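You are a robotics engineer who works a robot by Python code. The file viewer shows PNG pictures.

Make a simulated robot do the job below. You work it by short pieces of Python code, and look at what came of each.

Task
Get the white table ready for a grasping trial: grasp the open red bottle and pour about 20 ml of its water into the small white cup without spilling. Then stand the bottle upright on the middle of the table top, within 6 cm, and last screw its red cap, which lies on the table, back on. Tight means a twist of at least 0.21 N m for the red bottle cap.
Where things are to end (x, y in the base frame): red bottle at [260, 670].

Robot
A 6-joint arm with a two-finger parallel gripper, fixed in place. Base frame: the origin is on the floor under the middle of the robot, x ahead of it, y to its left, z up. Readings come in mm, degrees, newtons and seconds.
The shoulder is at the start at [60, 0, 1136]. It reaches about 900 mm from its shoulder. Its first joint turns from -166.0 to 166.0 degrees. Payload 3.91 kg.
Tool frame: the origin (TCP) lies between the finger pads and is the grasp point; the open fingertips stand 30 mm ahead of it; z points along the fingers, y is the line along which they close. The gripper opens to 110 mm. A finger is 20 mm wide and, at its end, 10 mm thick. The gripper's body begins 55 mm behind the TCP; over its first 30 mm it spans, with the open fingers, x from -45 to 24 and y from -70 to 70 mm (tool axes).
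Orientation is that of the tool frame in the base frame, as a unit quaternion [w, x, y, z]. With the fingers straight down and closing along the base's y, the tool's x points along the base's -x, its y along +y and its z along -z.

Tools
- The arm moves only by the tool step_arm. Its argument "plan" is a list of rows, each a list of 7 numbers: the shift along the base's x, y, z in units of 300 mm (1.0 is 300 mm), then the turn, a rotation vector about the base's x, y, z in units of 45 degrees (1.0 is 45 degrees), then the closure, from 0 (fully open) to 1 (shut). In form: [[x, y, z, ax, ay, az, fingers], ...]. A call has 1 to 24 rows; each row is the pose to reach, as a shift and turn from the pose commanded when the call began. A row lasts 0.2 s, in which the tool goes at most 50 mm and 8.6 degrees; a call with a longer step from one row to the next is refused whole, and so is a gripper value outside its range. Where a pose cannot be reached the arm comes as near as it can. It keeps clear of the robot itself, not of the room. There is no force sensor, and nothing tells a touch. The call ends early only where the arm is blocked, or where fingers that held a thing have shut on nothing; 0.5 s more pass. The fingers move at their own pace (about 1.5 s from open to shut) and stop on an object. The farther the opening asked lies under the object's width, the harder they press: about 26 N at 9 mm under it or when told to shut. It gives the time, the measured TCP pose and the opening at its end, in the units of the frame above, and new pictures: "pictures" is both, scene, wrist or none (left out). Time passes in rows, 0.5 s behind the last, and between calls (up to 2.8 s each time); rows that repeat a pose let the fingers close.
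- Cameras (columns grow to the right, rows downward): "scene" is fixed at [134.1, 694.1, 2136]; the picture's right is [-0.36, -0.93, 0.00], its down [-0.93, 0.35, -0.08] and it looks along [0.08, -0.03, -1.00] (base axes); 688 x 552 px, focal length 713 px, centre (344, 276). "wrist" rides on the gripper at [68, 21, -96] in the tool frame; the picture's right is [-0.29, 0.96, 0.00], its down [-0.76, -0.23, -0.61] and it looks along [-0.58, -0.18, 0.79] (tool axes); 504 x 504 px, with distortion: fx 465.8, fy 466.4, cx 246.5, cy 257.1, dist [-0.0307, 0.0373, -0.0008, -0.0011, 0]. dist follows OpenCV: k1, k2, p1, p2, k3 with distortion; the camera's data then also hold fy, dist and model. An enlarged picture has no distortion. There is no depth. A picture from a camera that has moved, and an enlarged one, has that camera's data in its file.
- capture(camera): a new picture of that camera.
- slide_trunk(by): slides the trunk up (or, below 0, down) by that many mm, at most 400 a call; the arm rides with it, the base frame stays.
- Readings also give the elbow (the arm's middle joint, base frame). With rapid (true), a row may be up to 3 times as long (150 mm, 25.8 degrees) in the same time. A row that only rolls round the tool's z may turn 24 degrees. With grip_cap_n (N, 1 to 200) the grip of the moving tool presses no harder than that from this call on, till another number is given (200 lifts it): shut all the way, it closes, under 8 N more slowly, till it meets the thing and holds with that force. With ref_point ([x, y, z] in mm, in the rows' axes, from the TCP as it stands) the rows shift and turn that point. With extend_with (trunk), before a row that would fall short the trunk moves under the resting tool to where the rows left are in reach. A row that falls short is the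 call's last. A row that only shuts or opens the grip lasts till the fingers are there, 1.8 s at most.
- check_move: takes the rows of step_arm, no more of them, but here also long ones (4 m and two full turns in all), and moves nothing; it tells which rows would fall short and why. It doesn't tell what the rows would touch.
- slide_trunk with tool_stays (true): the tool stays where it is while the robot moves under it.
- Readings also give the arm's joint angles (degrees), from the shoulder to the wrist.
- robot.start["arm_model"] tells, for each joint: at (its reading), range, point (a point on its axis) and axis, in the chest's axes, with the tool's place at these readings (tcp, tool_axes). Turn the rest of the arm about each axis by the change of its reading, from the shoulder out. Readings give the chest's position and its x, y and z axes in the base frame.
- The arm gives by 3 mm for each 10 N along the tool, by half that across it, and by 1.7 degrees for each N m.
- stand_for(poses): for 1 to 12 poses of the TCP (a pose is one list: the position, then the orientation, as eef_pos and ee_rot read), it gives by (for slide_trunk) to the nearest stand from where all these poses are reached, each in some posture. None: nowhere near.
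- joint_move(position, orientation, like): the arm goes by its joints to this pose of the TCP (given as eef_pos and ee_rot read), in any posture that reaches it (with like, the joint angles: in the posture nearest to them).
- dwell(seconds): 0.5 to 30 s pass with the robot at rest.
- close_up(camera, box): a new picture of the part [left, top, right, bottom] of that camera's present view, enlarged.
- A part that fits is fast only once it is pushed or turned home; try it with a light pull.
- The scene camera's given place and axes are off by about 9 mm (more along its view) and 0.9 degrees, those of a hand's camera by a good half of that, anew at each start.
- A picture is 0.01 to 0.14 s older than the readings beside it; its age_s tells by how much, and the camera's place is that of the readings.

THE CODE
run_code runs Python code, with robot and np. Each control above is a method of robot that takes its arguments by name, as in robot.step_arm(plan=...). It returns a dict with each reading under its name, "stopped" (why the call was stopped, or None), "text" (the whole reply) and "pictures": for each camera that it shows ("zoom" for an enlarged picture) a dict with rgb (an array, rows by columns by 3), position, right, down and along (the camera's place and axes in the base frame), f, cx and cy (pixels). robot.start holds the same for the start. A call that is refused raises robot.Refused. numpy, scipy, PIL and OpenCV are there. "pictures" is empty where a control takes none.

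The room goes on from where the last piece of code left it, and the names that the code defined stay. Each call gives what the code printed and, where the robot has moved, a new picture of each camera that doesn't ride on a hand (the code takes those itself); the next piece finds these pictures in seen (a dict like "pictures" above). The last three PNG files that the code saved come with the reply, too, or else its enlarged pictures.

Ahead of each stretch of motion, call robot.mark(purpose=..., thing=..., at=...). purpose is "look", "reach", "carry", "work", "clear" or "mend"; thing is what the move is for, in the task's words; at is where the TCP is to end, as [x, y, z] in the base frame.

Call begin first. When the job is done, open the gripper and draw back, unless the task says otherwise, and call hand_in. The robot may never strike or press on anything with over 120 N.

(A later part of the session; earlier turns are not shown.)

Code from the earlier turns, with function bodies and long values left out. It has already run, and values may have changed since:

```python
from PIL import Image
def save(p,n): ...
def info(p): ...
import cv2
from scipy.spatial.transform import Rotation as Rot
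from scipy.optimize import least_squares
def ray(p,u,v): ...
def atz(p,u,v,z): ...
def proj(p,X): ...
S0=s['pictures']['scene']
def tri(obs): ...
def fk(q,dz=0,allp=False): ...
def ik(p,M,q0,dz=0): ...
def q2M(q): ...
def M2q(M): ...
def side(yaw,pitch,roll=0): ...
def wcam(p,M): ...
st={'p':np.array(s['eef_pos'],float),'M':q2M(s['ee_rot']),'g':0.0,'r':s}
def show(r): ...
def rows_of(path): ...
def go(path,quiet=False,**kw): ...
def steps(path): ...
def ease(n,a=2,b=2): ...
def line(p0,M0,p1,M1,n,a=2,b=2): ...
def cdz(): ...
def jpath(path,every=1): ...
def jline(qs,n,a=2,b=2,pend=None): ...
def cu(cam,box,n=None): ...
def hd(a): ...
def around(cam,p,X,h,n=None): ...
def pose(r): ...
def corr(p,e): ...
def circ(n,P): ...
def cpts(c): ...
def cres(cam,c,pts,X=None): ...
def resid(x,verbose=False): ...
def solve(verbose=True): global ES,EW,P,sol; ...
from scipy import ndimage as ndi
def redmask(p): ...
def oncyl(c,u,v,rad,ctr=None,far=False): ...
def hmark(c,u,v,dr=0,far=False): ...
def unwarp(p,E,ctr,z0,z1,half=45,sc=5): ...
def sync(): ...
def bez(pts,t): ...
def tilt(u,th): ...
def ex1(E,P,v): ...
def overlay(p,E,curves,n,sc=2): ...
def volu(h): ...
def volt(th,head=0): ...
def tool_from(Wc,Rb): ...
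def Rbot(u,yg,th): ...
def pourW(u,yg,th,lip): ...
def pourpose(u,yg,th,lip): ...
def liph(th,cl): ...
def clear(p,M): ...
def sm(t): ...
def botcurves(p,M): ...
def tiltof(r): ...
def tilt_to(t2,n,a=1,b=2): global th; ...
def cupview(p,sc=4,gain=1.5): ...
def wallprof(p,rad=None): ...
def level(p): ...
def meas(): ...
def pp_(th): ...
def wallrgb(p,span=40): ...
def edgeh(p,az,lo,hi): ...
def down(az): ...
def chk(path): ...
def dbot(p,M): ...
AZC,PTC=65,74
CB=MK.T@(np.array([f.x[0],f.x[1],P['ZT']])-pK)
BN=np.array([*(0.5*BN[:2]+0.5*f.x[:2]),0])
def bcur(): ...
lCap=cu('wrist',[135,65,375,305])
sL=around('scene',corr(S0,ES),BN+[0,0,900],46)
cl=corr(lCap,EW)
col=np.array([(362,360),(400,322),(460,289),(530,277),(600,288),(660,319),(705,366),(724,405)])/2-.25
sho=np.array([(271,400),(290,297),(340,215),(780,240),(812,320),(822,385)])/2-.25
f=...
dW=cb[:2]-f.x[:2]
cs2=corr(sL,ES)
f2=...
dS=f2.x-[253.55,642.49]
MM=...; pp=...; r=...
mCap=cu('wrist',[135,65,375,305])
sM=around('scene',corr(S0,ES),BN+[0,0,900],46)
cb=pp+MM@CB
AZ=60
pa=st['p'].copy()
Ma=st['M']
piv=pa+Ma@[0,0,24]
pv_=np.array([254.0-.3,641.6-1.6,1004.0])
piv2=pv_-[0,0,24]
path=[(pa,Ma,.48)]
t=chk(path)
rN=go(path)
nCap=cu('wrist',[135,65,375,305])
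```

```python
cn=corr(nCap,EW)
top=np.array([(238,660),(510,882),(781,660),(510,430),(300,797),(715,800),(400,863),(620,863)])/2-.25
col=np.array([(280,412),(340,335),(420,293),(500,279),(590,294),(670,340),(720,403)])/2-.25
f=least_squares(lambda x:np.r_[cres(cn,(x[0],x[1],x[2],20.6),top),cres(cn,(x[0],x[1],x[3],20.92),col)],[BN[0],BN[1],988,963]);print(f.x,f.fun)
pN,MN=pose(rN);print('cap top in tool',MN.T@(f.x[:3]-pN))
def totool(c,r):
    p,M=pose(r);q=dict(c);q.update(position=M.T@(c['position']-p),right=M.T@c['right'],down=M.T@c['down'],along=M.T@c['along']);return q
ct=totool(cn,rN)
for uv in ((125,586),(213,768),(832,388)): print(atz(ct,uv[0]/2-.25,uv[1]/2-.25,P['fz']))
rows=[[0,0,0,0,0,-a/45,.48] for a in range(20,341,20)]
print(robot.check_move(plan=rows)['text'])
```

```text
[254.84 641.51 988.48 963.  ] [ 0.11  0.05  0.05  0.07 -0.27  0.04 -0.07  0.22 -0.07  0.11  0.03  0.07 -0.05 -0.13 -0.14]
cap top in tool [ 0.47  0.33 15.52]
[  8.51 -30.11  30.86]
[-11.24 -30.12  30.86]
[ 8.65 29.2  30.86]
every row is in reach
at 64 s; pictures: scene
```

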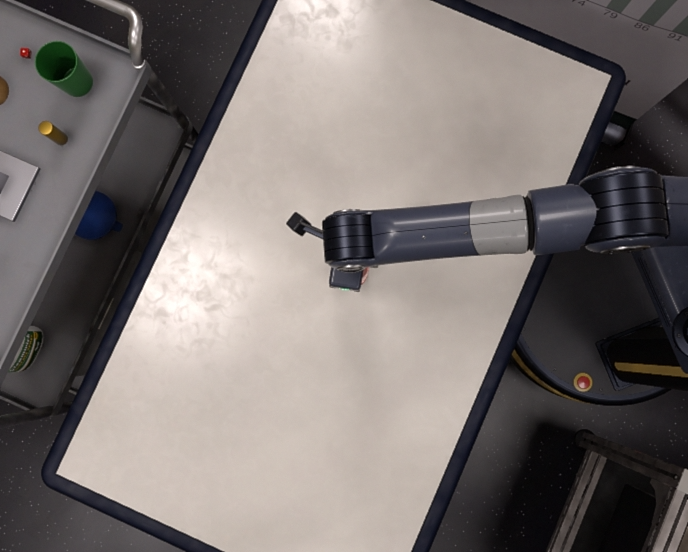

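```python
ps=st['p']+st['M']@[1.0,.7,1.5]
robot.mark(purpose='work',thing='screw the red cap onto the red bottle',at=[float(x) for x in ps-[0,0,3]])
rO=go([(ps,st['M'],.48),(ps,st['M'],1.0)],grip_cap_n=200)
oCap=cu('wrist',[105,5,405,305])
turned=0.
def screw(deg,dz,n,a=1,b=1,pre=0):
    global turned
    rows=[[0,0,float((dz*t-pre*min(1,(i+1)/2))/300),0,0,float(-deg*t/45),1.0] for i,t in enumerate(ease(n,a,b))]
    r=robot.step_arm(plan=rows)
    st['p']=st['p']+[0,0,dz-pre];st['M']=Rot.from_euler('z',-deg,degrees=True).as_matrix()@st['M'];st['r']=r;turned+=deg
    print('turned',turned,end=' ');show(r);return r
def topview(p,r,sc=7):
    c=corr(p,EW);ctr=pose(r)[0]
    yy,xx=np.meshgrid(np.arange(36,-36,-1/sc),np.arange(-36,36,1/sc),indexing='ij');rr=np.hypot(xx,yy)
    zz=P['ZT']+np.interp(rr,[18,33,33.5],[180,146,140])
    uv=proj(c,np.stack([xx.ravel()+ctr[0],yy.ravel()+ctr[1],zz.ravel()],1)).astype(np.float32)
    return cv2.remap(np.ascontiguousarray(p['rgb']).astype(np.uint8),uv[:,0].reshape(xx.shape),uv[:,1].reshape(xx.shape),cv2.INTER_CUBIC)
try:
    r1=screw(180,-1.5,12,2,1,pre=2)
    k1=cu('wrist',[105,5,405,305])
    Image.fromarray(np.vstack([np.hstack([oCap['rgb'],k1['rgb']]).astype(np.uint8),np.hstack([topview(oCap,rO),topview(k1,r1)])[:,:1008]])).save('a.png')
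except robot.Refused as e: print(e)
```

```text
t 65.0 pos [255.7, 642.9, 1002.0] err [ 0.9  2.4 -0.5] rot err [-0.45 -0.13 -0.16] open 40.3 q [-73.1, 73.3, 0.0, 22.8, -0.2, 84.1, -166.6] chest [-0.1, 1.2, 1140.6] stopped None
turned 180.0 t 67.8 pos [256.6, 643.3, 1000.8] err [1.8 2.8 1.8] rot err [ 0.3   0.17 -0.25] open 40.3 q [-73.0, 72.7, 0.0, 24.2, 0.2, 82.7, 13.2] chest [-0.2, 0.9, 1140.5] stopped None
at 68 s; pictures: scene, a.png
```

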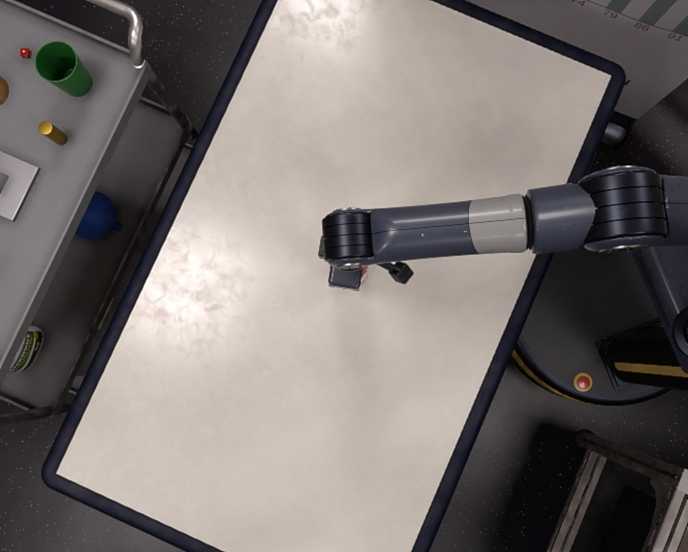

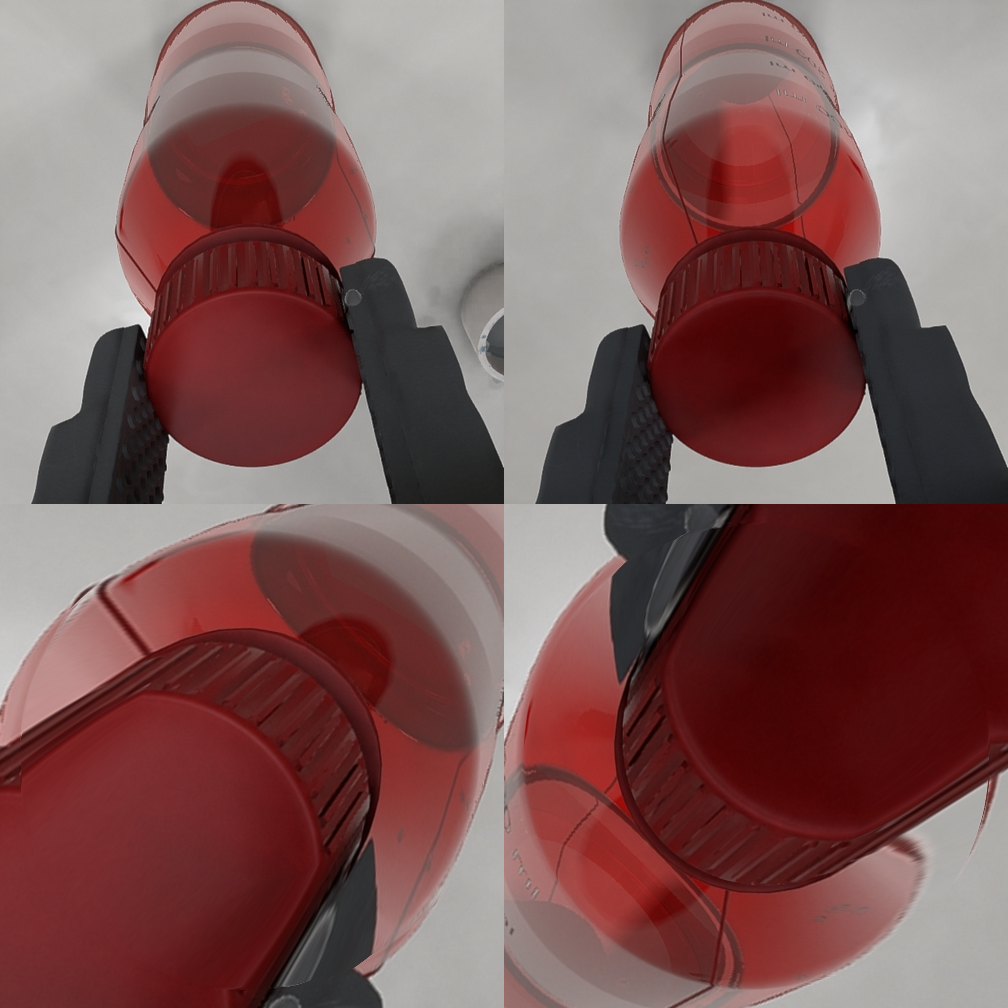

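```python
def screw(deg,dz,n,a=1,b=1,pre=0):
    global turned
    rows=([[0,0,-pre/300*k,0,0,0,1.0] for k in (.6,1)] if pre else [])+[[0,0,float((dz*t-pre)/300),0,0,float(-deg*t/45),1.0] for t in ease(n,a,b)]
    r=robot.step_arm(plan=rows)
    st['p']=st['p']+[0,0,dz-pre];st['M']=Rot.from_euler('z',-deg,degrees=True).as_matrix()@st['M'];st['r']=r;turned+=deg
    print('turned',turned,end=' ');show(r);return r
def polar(p,r):
    c=totool(corr(p,EW),r);pp,MM=pose(r)
    azx=np.degrees(np.arctan2(MM[1,0],MM[0,0]))
    hh_,aa=np.meshgrid(np.arange(180,0,-.4),np.arange(-110,75,.2),indexing='ij')
    rr=np.interp(hh_,[0,45,75,105,143,180],[33.3,33.3,31.2,33.3,33.3,18]);a=np.radians(aa)
    X=np.stack([(rr*np.cos(a)).ravel()-.5,(-rr*np.sin(a)).ravel()-.4,(pp[2]-P['ZT']-hh_).ravel()],1)
    uv=proj(c,X).astype(np.float32)
    im=cv2.remap(np.ascontiguousarray(p['rgb']).astype(np.uint8),uv[:,0].reshape(aa.shape),uv[:,1].reshape(aa.shape),cv2.INTER_CUBIC)
    for A in range(0,360,10):
        x=int((((A-azx+110)%360))/.2)
        if x<im.shape[1]: cv2.line(im,(x,0),(x,14),(0,255,0),1);cv2.putText(im,str(A),(x-12,28),0,.4,(0,255,0))
    return im
r2=screw(60,-.5,5,1,1,pre=4.7)
k2=cu('wrist',[105,5,405,305])
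Image.fromarray(np.vstack([polar(oCap,rO),polar(k1,r1),polar(k2,r2)])).save('a.png')
Image.fromarray(np.hstack([k1['rgb'],k2['rgb']]).astype(np.uint8)).save('b.png')
```

```text
turned 240.0 t 69.5 pos [254.9, 642.9, 999.6] err [0.1 2.4 5.8] rot err [ 0.46 -0.11 -0.11] open 40.3 q [-73.1, 72.9, 0.0, 24.1, 0.0, 82.5, 73.2] chest [-0.8, 1.9, 1139.5] stopped None
at 69 s; pictures: scene, a.png, b.png
```

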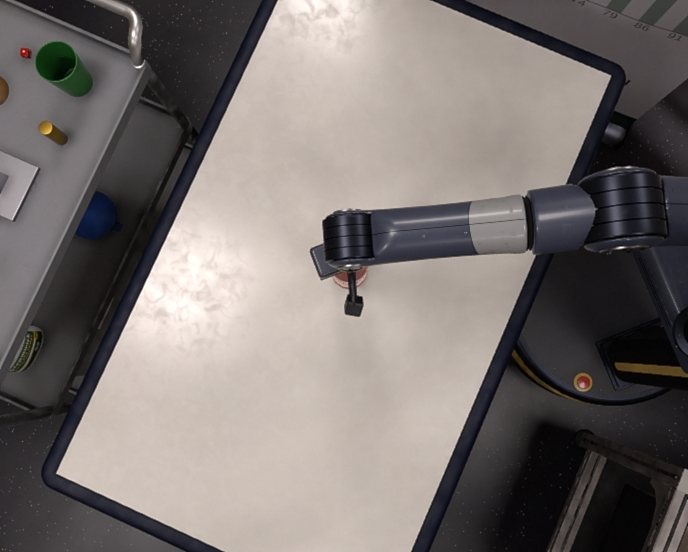

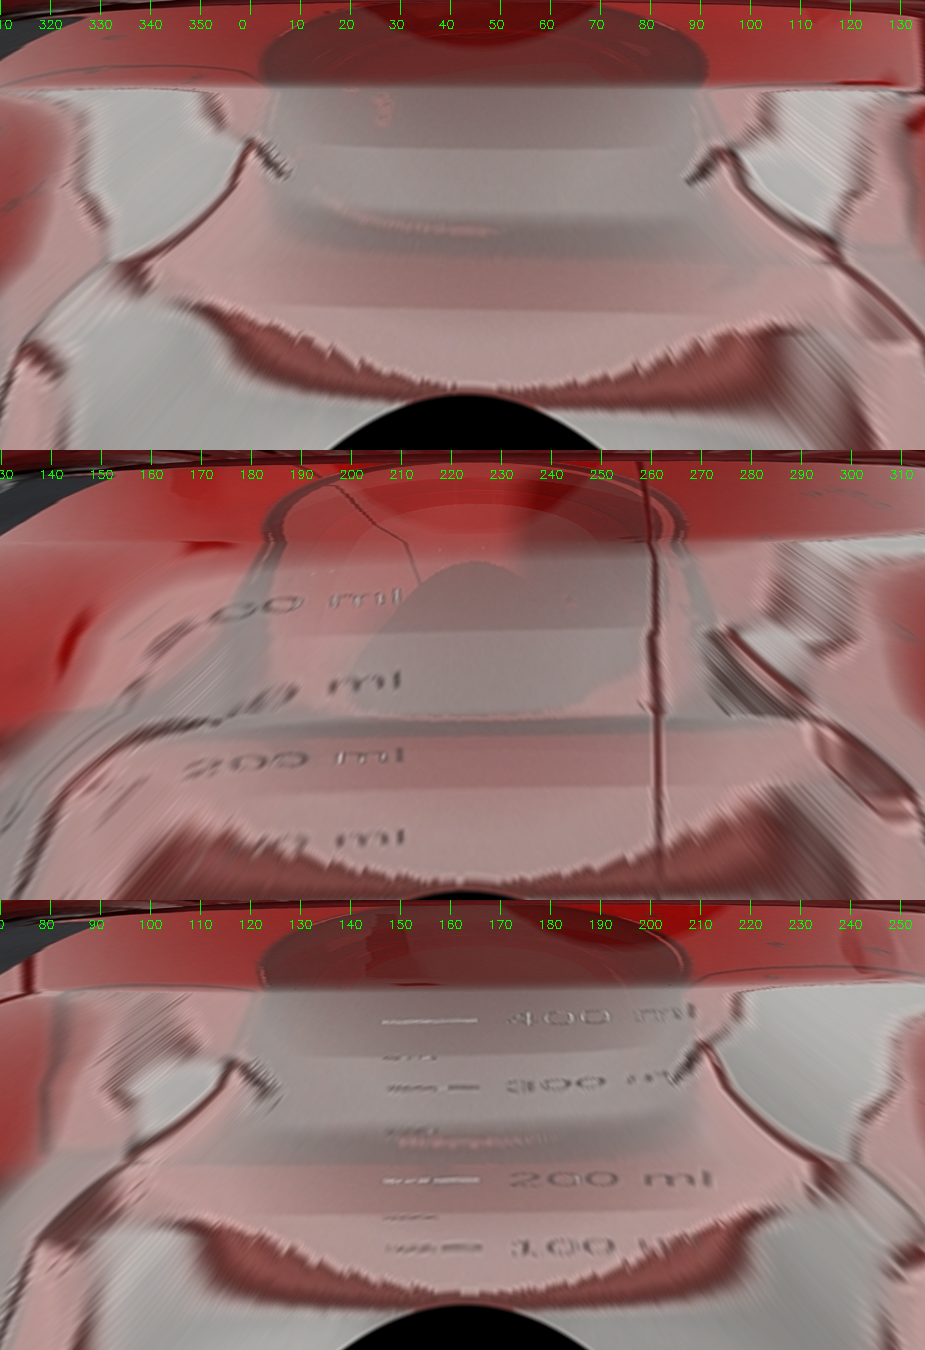

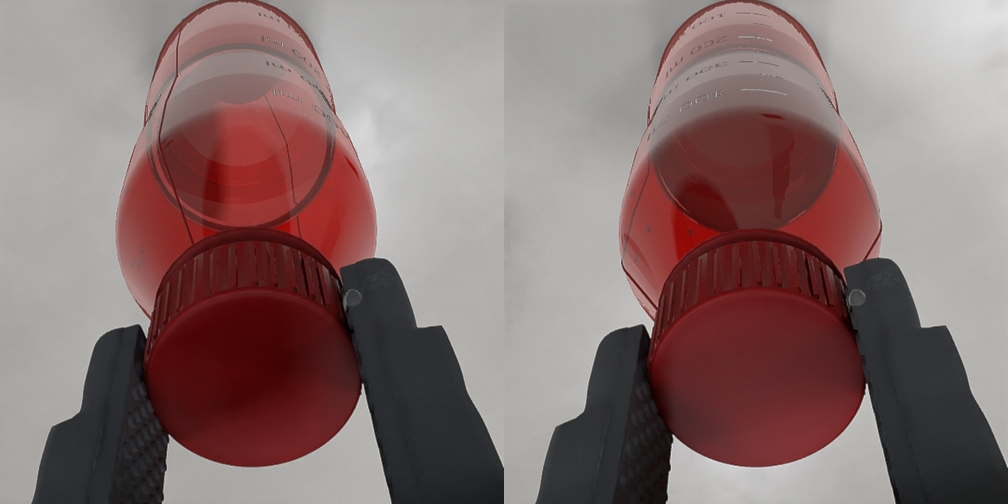

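```python
r3=screw(96,-.8,7,1,1)
k3=cu('wrist',[105,5,405,305])
Image.fromarray(np.vstack([polar(k2,r2),polar(k3,r3)])).save('a.png')
Image.fromarray(np.hstack([k2['rgb'],k3['rgb']]).astype(np.uint8)).save('b.png')
```

```text
turned 336.0 t 71.2 pos [254.6, 642.7, 999.6] err [-0.2  2.2  6.6] rot err [-0.02 -0.32 -0.16] open 40.3 q [-73.2, 73.4, 0.0, 23.1, -0.3, 83.4, 169.4] chest [-0.7, 1.8, 1139.5] stopped None
at 71 s; pictures: scene, a.png, b.png
```

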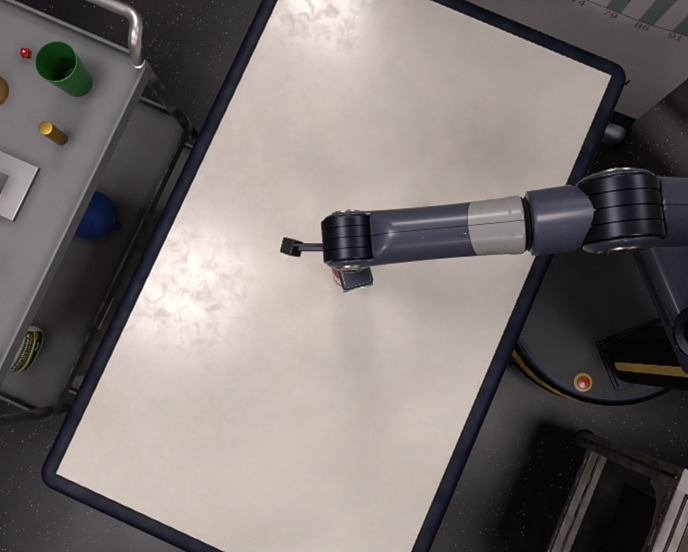

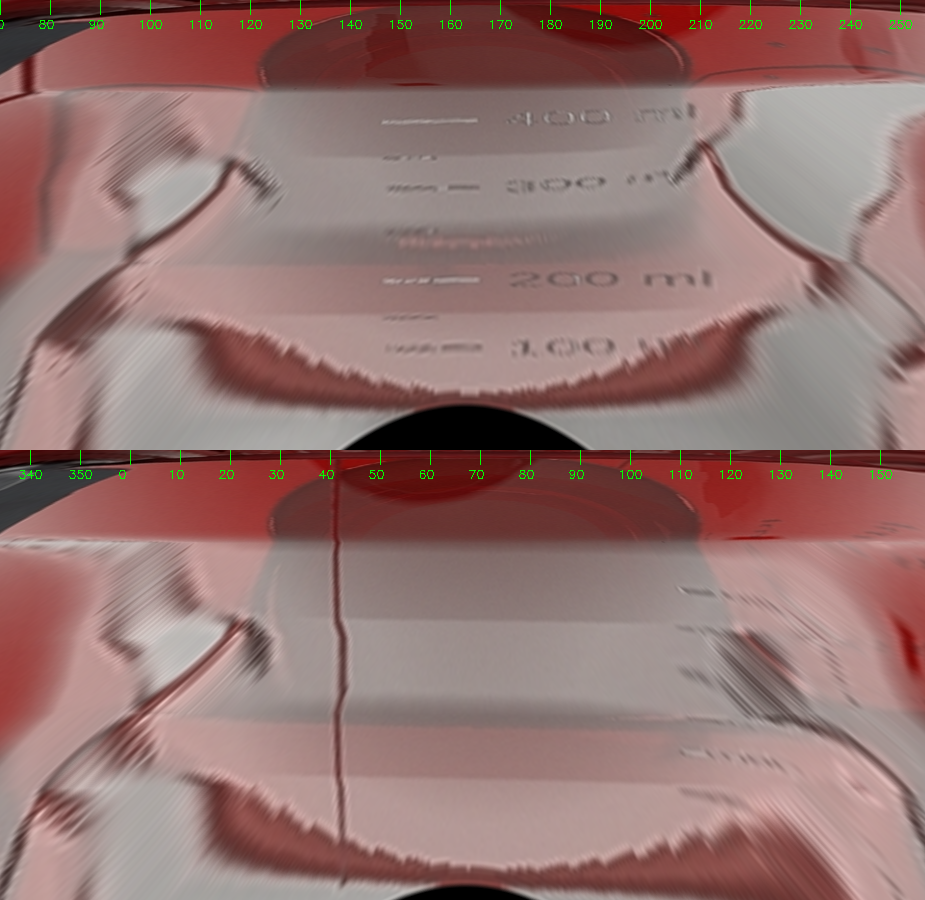

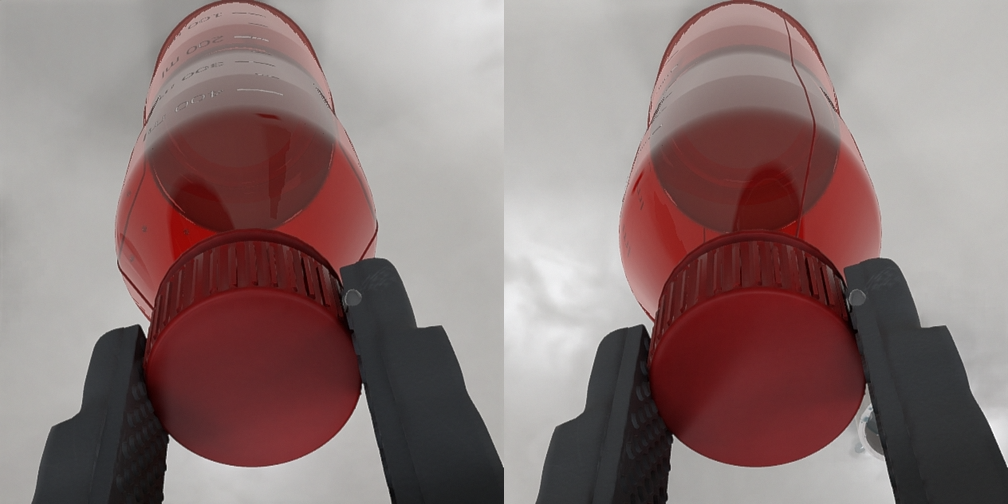

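```python
r=robot.dwell(seconds=.5); st['r']=r; show(r); r3b=r
k3b=cu('wrist',[105,5,405,305])
def gapv(p): return cv2.resize(np.clip(p['rgb'][215:305,190:310].astype(float)*2,0,255).astype(np.uint8),None,fx=4,fy=8,interpolation=cv2.INTER_CUBIC)
Image.fromarray(np.hstack([gapv(p) for p in (oCap,k1,k2,k3b)])).save('a.png')
for p,r in ((oCap,rO),(k1,r1),(k2,r2),(k3,r3),(k3b,r3b)):
    c=totool(corr(p,EW),r);a=np.radians(np.linspace(-15,50,40));zs=np.arange(30,46,.1);g=p['rgb'].astype(float)[...,0];o=[]
    for z in zs:
        uv=proj(c,np.stack([20.92*np.cos(a)-.5,20.92*np.sin(a)-.4,np.full_like(a,z)],1));o.append(ndi.map_coordinates(g,[uv[:,1],uv[:,0]],order=1).mean())
    d=ndi.gaussian_filter1d(np.array(o),2,order=1);m=zs>36.5;print('collar edge tool z',zs[np.argmax(np.where(m,d,-9))].round(1),'cam az',np.degrees(np.arctan2(p['right'][1],p['right'][0])).round(2))
```

```text
t 71.7 pos [254.6, 642.7, 999.6] err [-0.2  2.2  6.6] rot err [-0.02 -0.32 -0.32] open 40.3 q [-73.2, 73.4, 0.0, 23.2, -0.3, 83.3, 169.5] chest [-0.7, 1.8, 1139.5] stopped None
collar edge tool z 36.5 cam az -47.03
collar edge tool z 42.9 cam az 132.88
collar edge tool z 36.5 cam az 73.02
collar edge tool z 38.0 cam az -23.08
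collar edge tool z 38.1 cam az -23.15
at 72 s; pictures: scene, a.png
```

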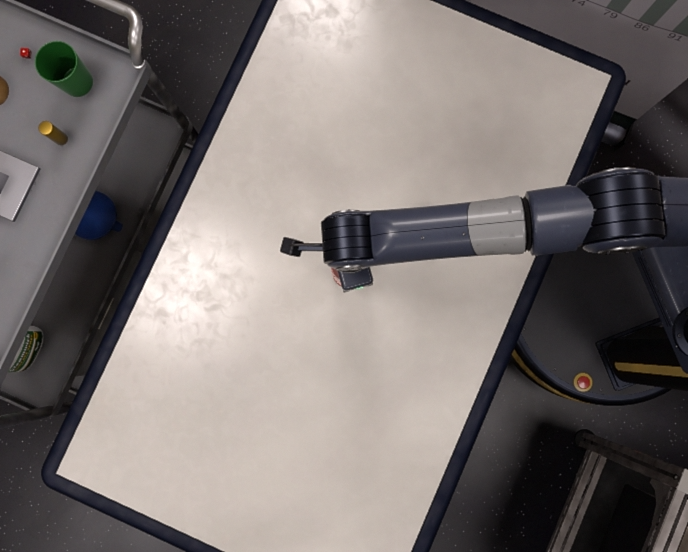

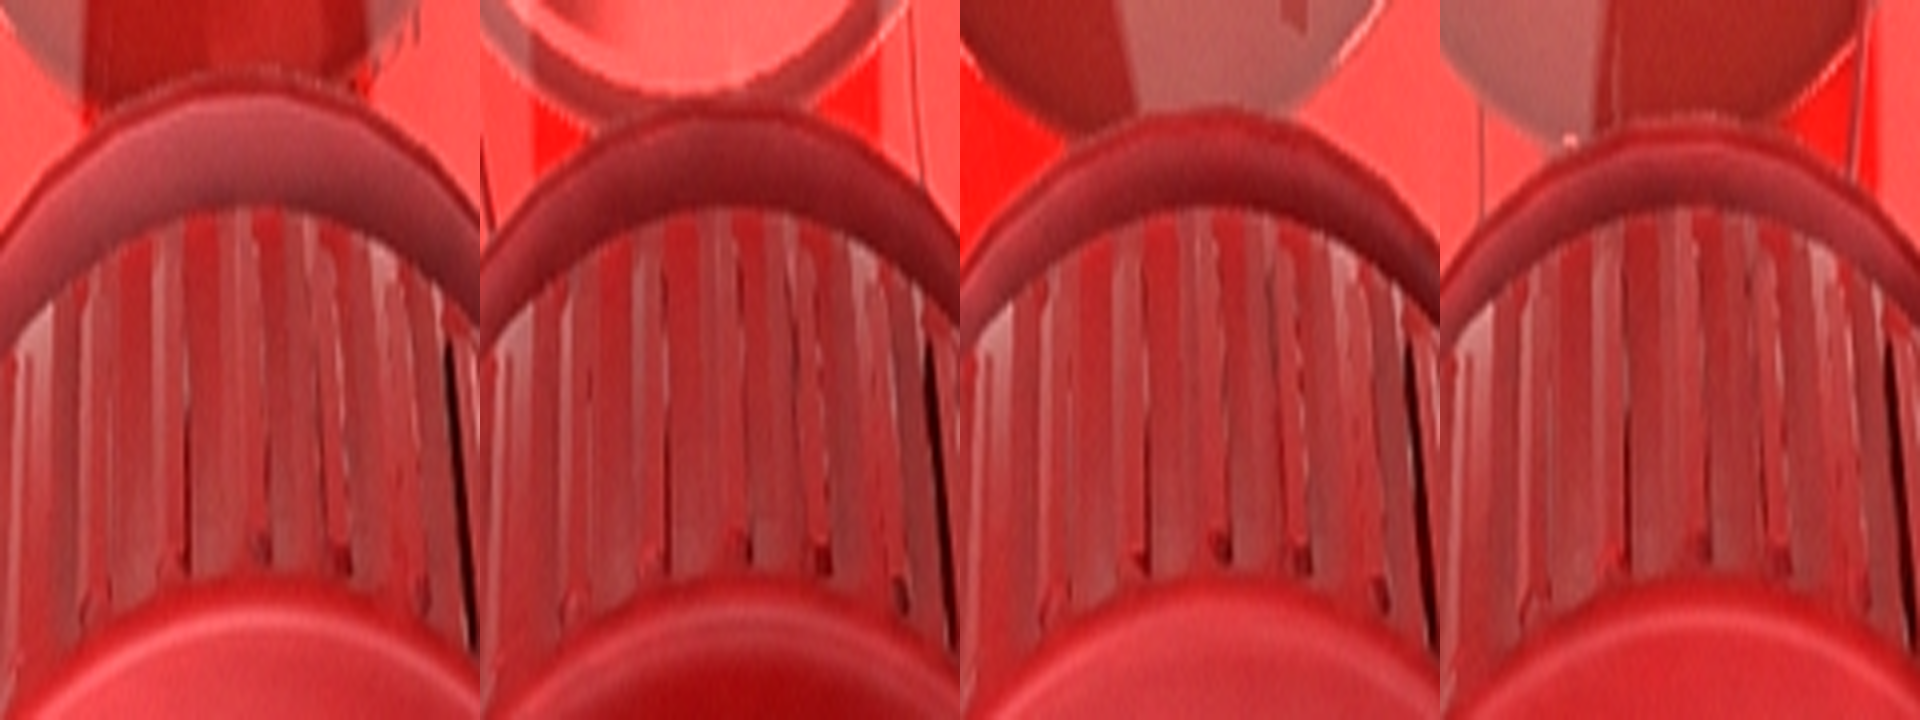

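```python
HBOX=[270,205,384,297]
def snap(): return cu('scene',HBOX),robot.capture(camera='wrist')['pictures']['wrist'],cu('wrist',[105,5,405,305])
sn3=snap()
pa=st['p'].copy();Ma=st['M'];pu=pa+[0,0,6.3]
r=go([(pa+[0,0,4],Ma,1.0),(pu,Ma,1.0),(pu,Ma,.5)]); r4=r
sn4=snap()
assert r['opening']>50
BACK=144
rows=[[0,0,0,0,0,float(BACK*t/45),.5] for t in ease(8,1,1)]+[[0,0,0,0,0,BACK/45,1.0]]
r=robot.step_arm(plan=rows); st['M']=Rot.from_euler('z',BACK,degrees=True).as_matrix()@st['M'];st['g']=1.0;st['r']=r;show(r); r5=r
sn5=snap()
Image.fromarray(np.vstack([polar(sn4[2],r4),polar(sn5[2],r5)])).save('a.png')
Image.fromarray(np.hstack([sn3[2]['rgb'],sn4[2]['rgb'],sn5[2]['rgb']]).astype(np.uint8)).save('b.png')
Image.fromarray(np.hstack([sn3[0]['rgb'],sn4[0]['rgb']]).astype(np.uint8)).save('c.png')
```

```text
t 72.5 pos [255.0, 643.6, 998.4] err [ 0.2  3.1 -0.9] rot err [-0.17 -0.15 -0.  ] open 55.2 q [-73.1, 73.2, 0.0, 23.5, -0.3, 83.3, 169.1] chest [0.9, 2.9, 1139.8] stopped None
t 75.7 pos [254.5, 643.4, 998.3] err [-0.3  2.9 -1. ] rot err [-0.1  -0.05  0.16] open 40.2 q [-73.1, 73.0, 0.0, 24.1, 0.0, 82.8, 24.9] chest [1.0, 3.0, 1139.9] stopped None
at 76 s; pictures: scene, a.png, b.png, c.png
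```

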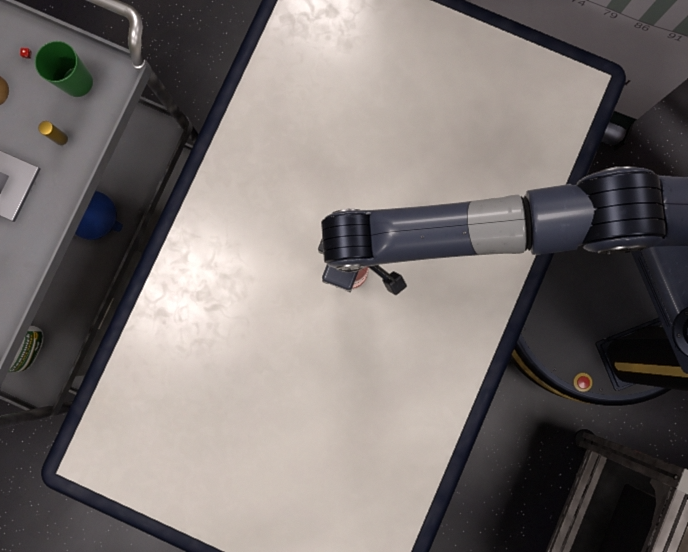

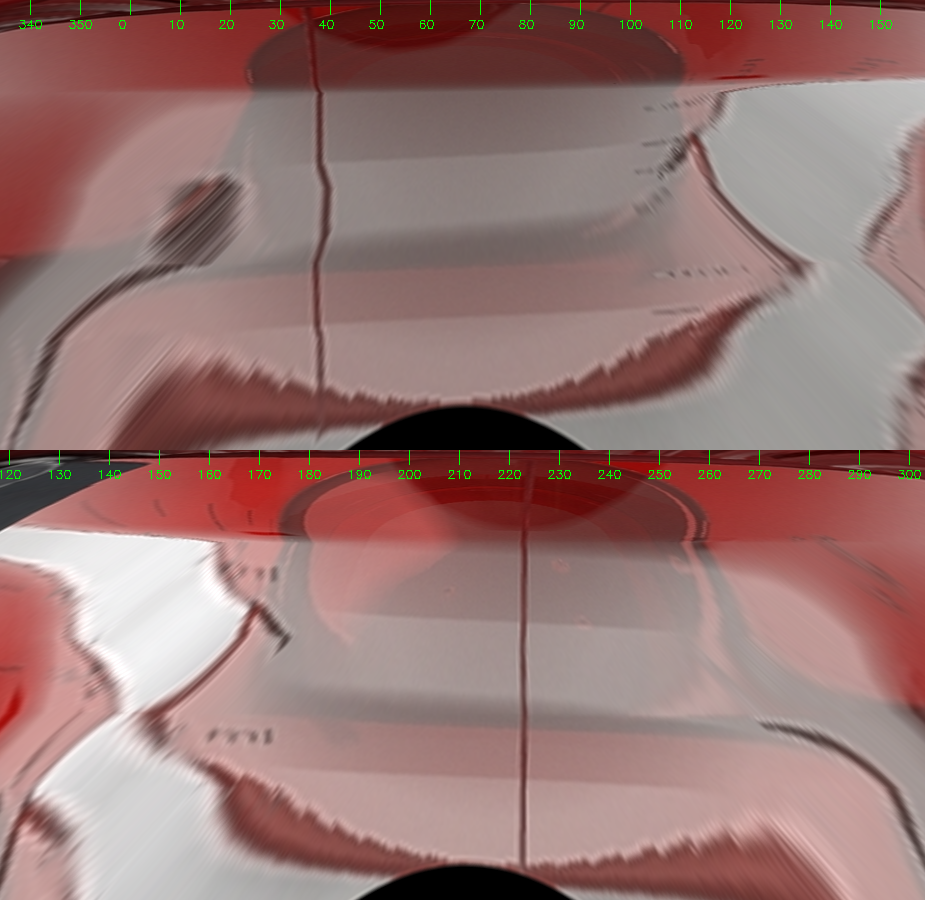

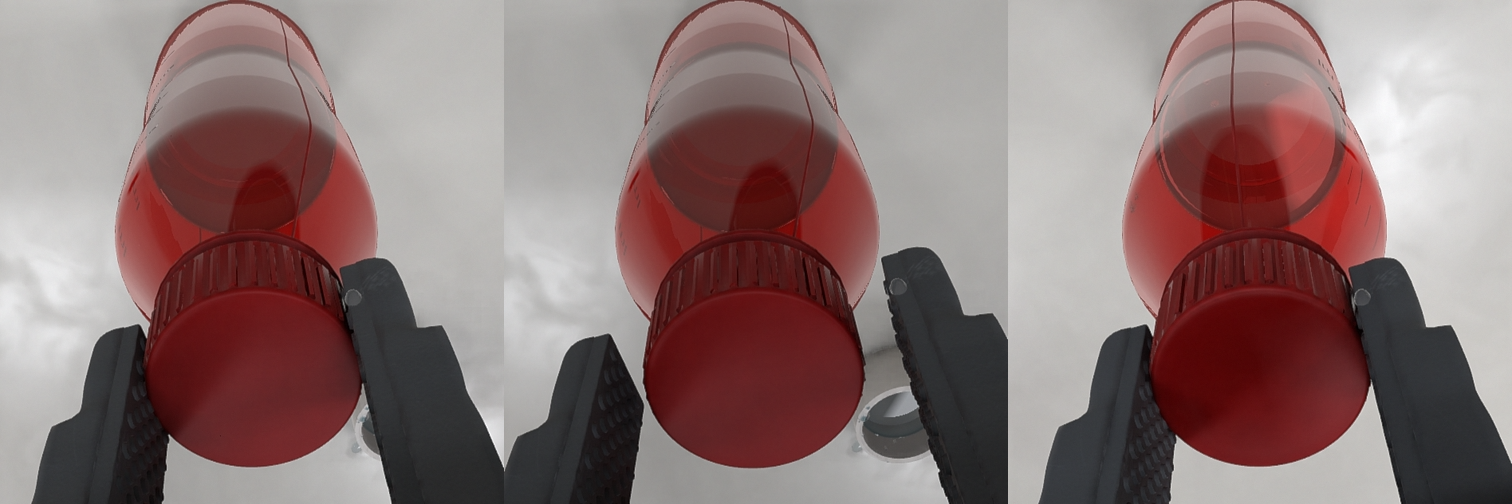

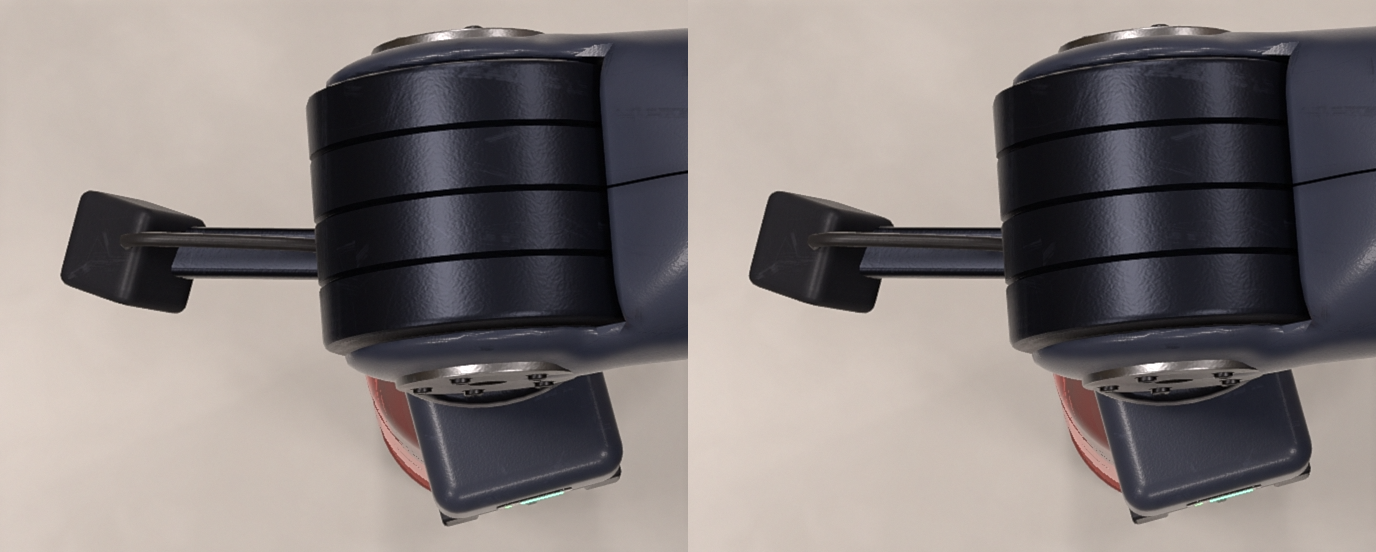

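```python
def screw(deg,dz,n,a=1,b=1,pre=0):
    global turned
    rows=([[0,0,-pre/300*k,0,0,0,1.0] for k in (.4,.75,1)] if pre else [])+[[0,0,float((dz*t-pre)/300),0,0,float(-deg*t/45),1.0] for t in ease(n,a,b)]
    r=robot.step_arm(plan=rows)
    st['p']=st['p']+[0,0,dz-pre];st['M']=Rot.from_euler('z',-deg,degrees=True).as_matrix()@st['M'];st['r']=r;turned+=deg
    print('turned',turned,end=' ');show(r)
    if r['stopped']: print(r['text'])
    return r
r6=screw(35,-.2,5,1,1,pre=12)
sn6=snap()
Image.fromarray(np.vstack([polar(sn5[2],r5),polar(sn6[2],r6)])).save('a.png')
Image.fromarray(np.hstack([sn5[2]['rgb'],sn6[2]['rgb']]).astype(np.uint8)).save('b.png')
Image.fromarray(np.hstack([gapv(p) for p in (sn5[2],sn6[2])])).save('c.png')
```

```text
turned 371.0 t 77.7 pos [255.0, 642.9, 997.6] err [ 0.2  2.4 10.5] rot err [ 0.14 -0.21  0.33] open 40.2 q [-73.1, 73.5, 0.0, 23.2, -0.1, 83.0, 59.8] chest [1.0, 1.7, 1141.5] stopped None
at 78 s; pictures: scene, a.png, b.png, c.png
```

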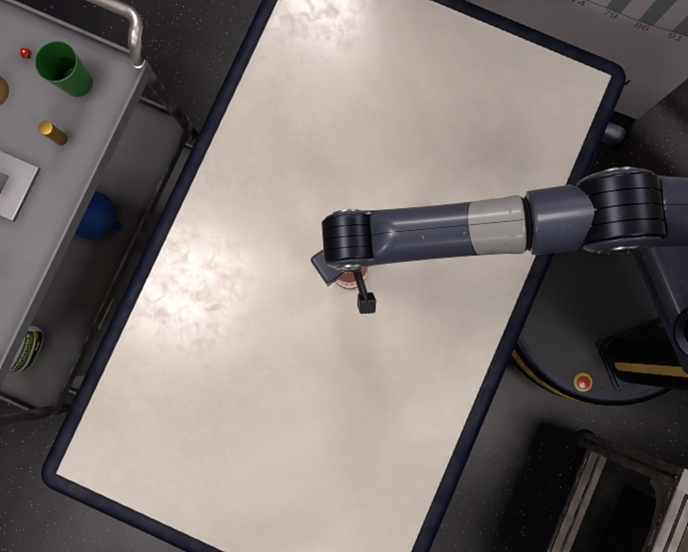

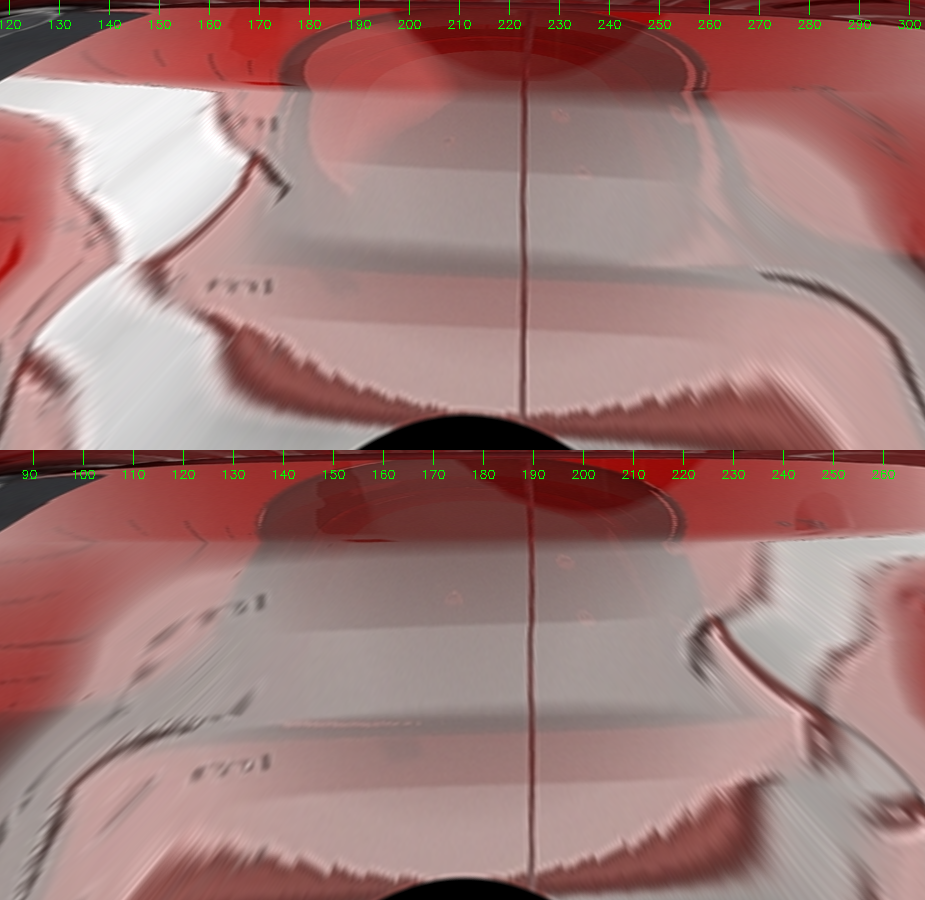

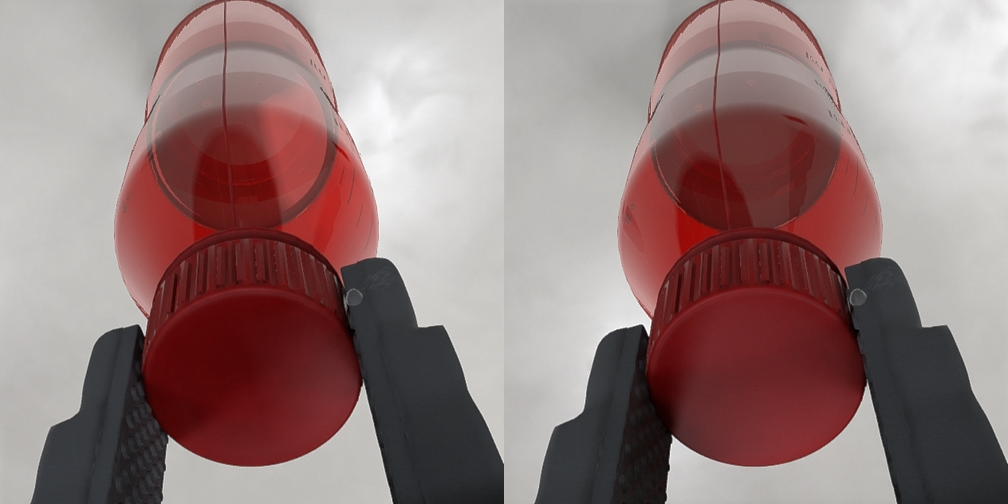

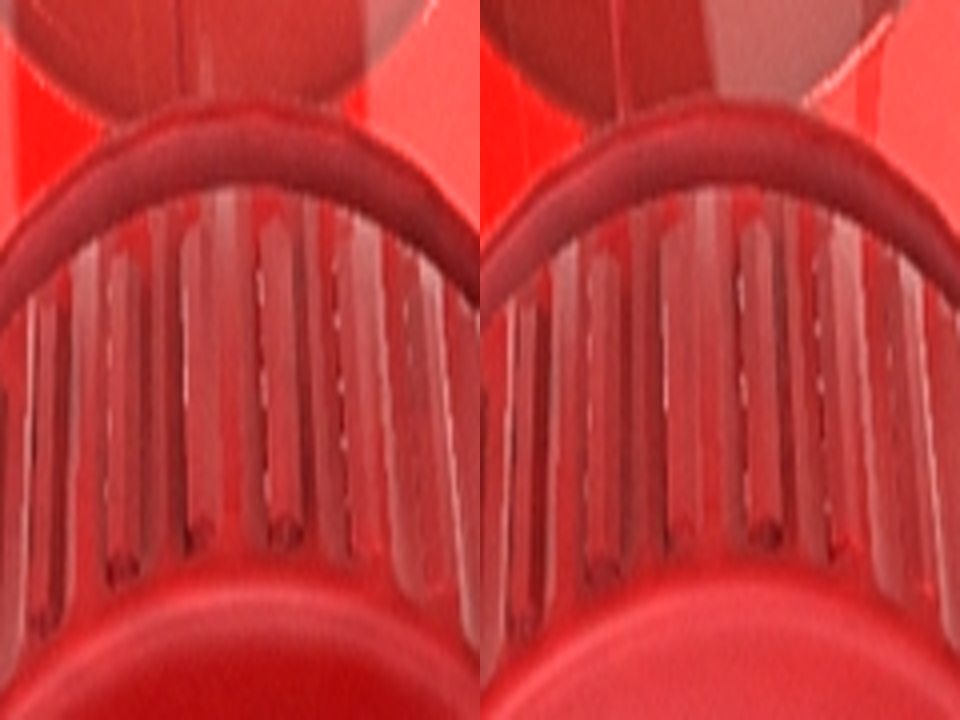

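```python
sn7=snap()
def reg(a,b,box,sig=3):
    def pre(p):
        g=np.log(p['rgb'].astype(np.float32).sum(2)+10); return (ndi.gaussian_filter(g,.7)-ndi.gaussian_filter(g,sig)).astype(np.float32)
    A,Bq=pre(a),pre(b);x0,y0,x1,y1=box
    yy,xx=np.mgrid[y0:y1,x0:x1];T=A[y0:y1,x0:x1];T=T/T.std();Bs=ndi.spline_filter(Bq)
    def f(d):
        I=ndi.map_coordinates(Bs,[yy+d[1],xx+d[0]],order=3,prefilter=False);return (I/I.std()-T).ravel()
    r=least_squares(f,[0.01,0.01],diff_step=None,jac=lambda d:np.stack([(f(d+e)-f(d-e))/.1 for e in np.eye(2)*.05],1));return r.x.round(2)
for n,a,b in (('o-k1',oCap,k1),('o-k2',oCap,k2),('o-k3',oCap,k3),('o-k3b',oCap,k3b),('5-6',sn5[2],sn6[2]),('5-7',sn5[2],sn7[2]),('6-7',sn6[2],sn7[2])):
    print(n,'ribs',reg(a,b,(205,250,295,285)),'top edge',reg(a,b,(200,450,310,475)),'fingerL',reg(a,b,(40,315,140,440)),'fingerR',reg(a,b,(375,250,455,345)))
for n,a,b in (('3-4',sn3[0],sn4[0]),):
    print(n,reg(a,b,(50,180,210,320)),reg(a,b,(300,40,600,100)))
print('6-7 scene',reg(sn6[0],sn7[0],(510,470,640,548)), 'seam',reg(sn6[2],sn7[2],(205,10,230,100)))
save(sn7[0],'a.png')
```

```text
o-k1 ribs [-0.04  0.07] top edge [ 0.04 -0.13] fingerL [ 0.05 -0.  ] fingerR [-0.01  0.03]
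o-k2 ribs [-0.05  0.07] top edge [ 0.04 -0.04] fingerL [ 0.08 -0.04] fingerR [-0.    0.02]
o-k3 ribs [-0.03  0.1 ] top edge [-0.09 -0.02] fingerL [ 0.07 -0.05] fingerR [ 0.01 -0.02]
o-k3b ribs [-0.04  0.14] top edge [-0.1  -0.01] fingerL [ 0.08 -0.05] fingerR [ 0.01 -0.02]
5-6 ribs [0.04 0.12] top edge [-0.05  0.16] fingerL [0.01 0.04] fingerR [-0. -0.]
5-7 ribs [0.04 0.1 ] top edge [-0.05  0.15] fingerL [0.01 0.04] fingerR [0. 0.]
6-7 ribs [ 0.   -0.02] top edge [-0. -0.] fingerL [0. 0.] fingerR [0. 0.]
3-4 [ 0.24 -0.04] [-1.87 -1.53]
6-7 scene [0. 0.] seam [-0.  0.]
at 78 s; pictures: a.png
```

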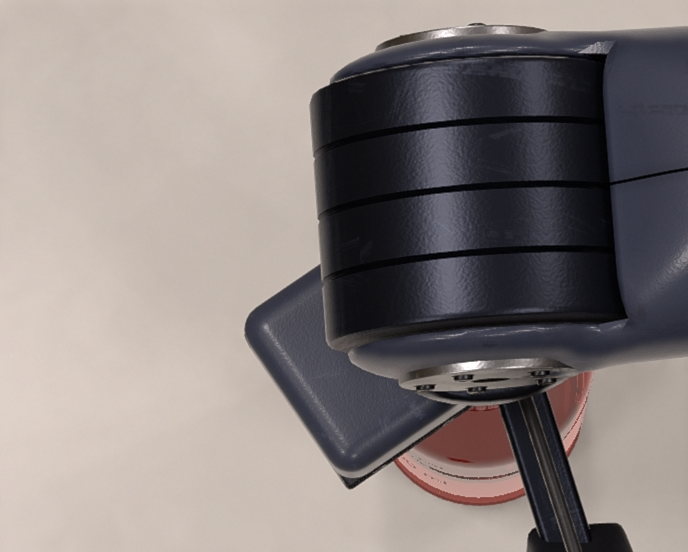

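```python
r8=screw(25,0,4,1,1,pre=6.5)
sn8=snap()
Image.fromarray(np.vstack([polar(sn6[2],r6),polar(sn8[2],r8)])).save('a.png')
Image.fromarray(np.hstack([sn6[2]['rgb'],sn8[2]['rgb']]).astype(np.uint8)).save('b.png')
a,b=sn6[2],sn8[2]
print('ribs',reg(a,b,(205,250,295,285)),'top edge',reg(a,b,(200,450,310,475)))
```

```text
turned 396.0 t 79.4 pos [255.5, 643.5, 997.9] err [ 0.7  3.  17.3] rot err [ 0.42 -0.39  0.41] open 40.2 q [-73.2, 73.6, 0.0, 23.1, -0.2, 82.7, 84.8] chest [-0.8, 0.3, 1139.9] stopped None
ribs [-0.15  0.88] top edge [-0.14  0.39]
at 79 s; pictures: scene, a.png, b.png
```

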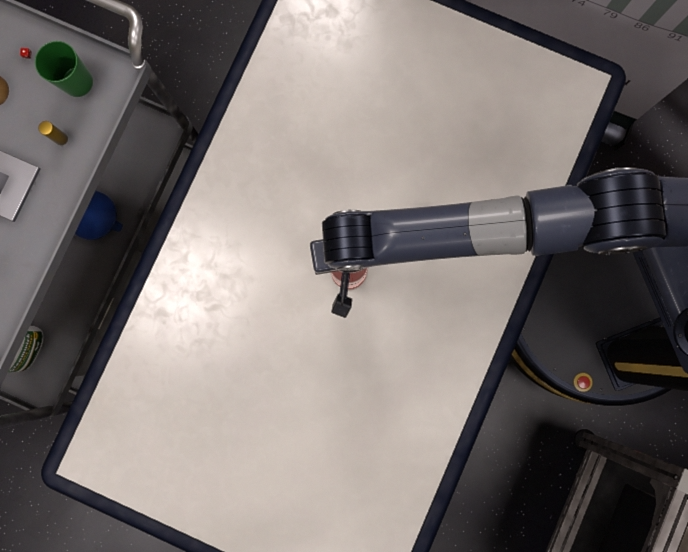

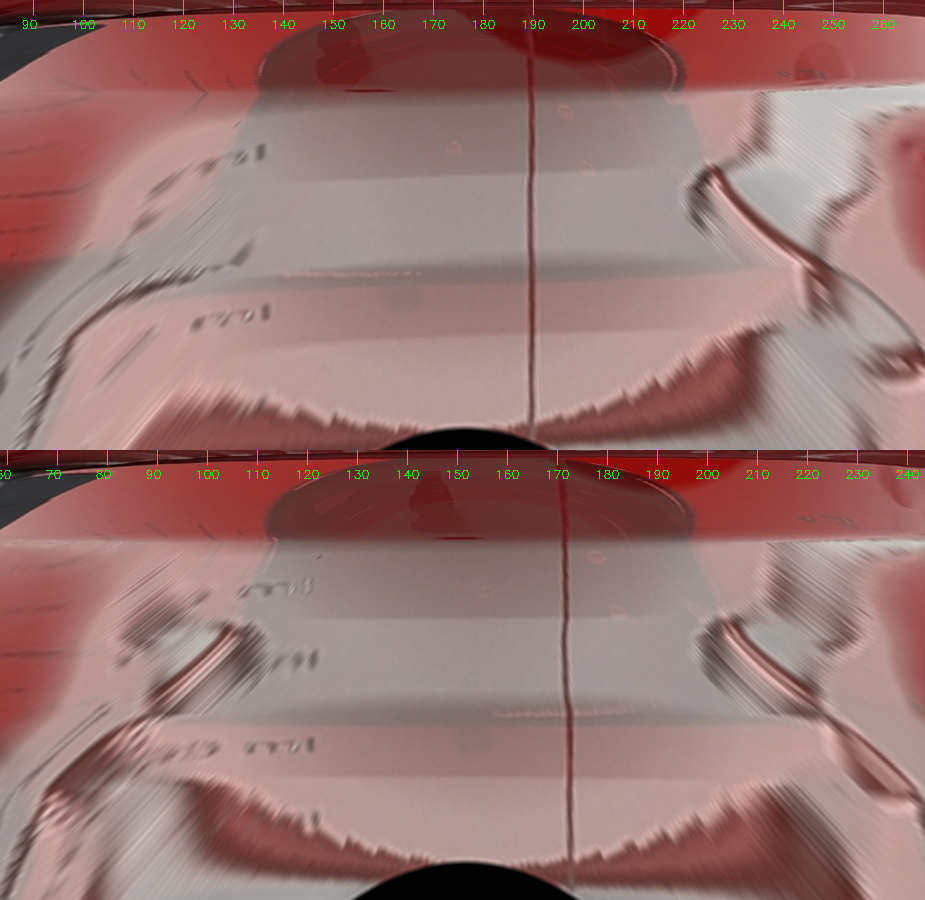

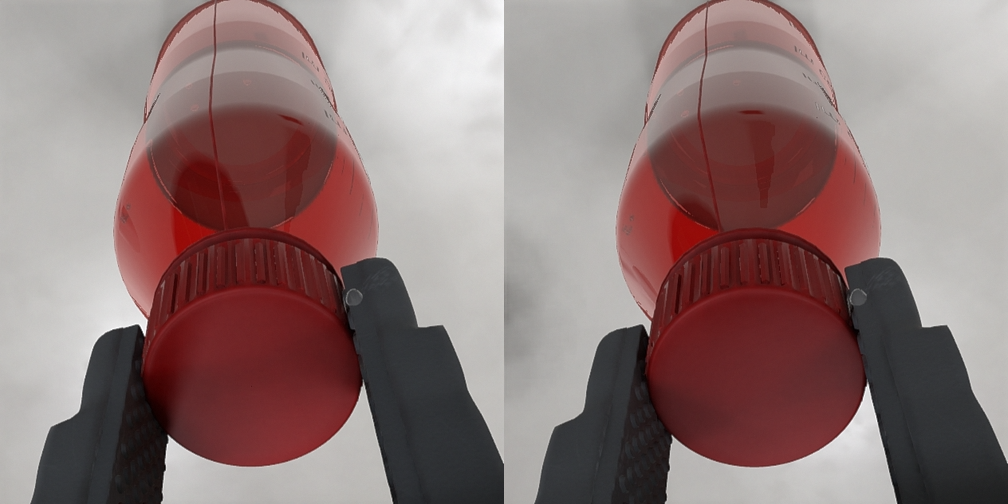

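```python
HBOX=[290,228,404,320]
sn8=snap()
r9=screw(3,0,5,0,2)
sn9a=snap()
Image.fromarray(np.hstack([sn8[0]['rgb'],sn9a[0]['rgb']]).astype(np.uint8)).save('a.png')
```

```text
turned 399.0 t 80.6 pos [255.3, 643.7, 997.9] err [ 0.5  3.2 17.3] rot err [ 0.28 -0.5   0.3 ] open 40.2 q [-73.2, 73.8, 0.0, 22.7, -0.4, 83.1, 87.9] chest [-0.7, 0.3, 1139.9] stopped None
at 81 s; pictures: scene, a.png
```

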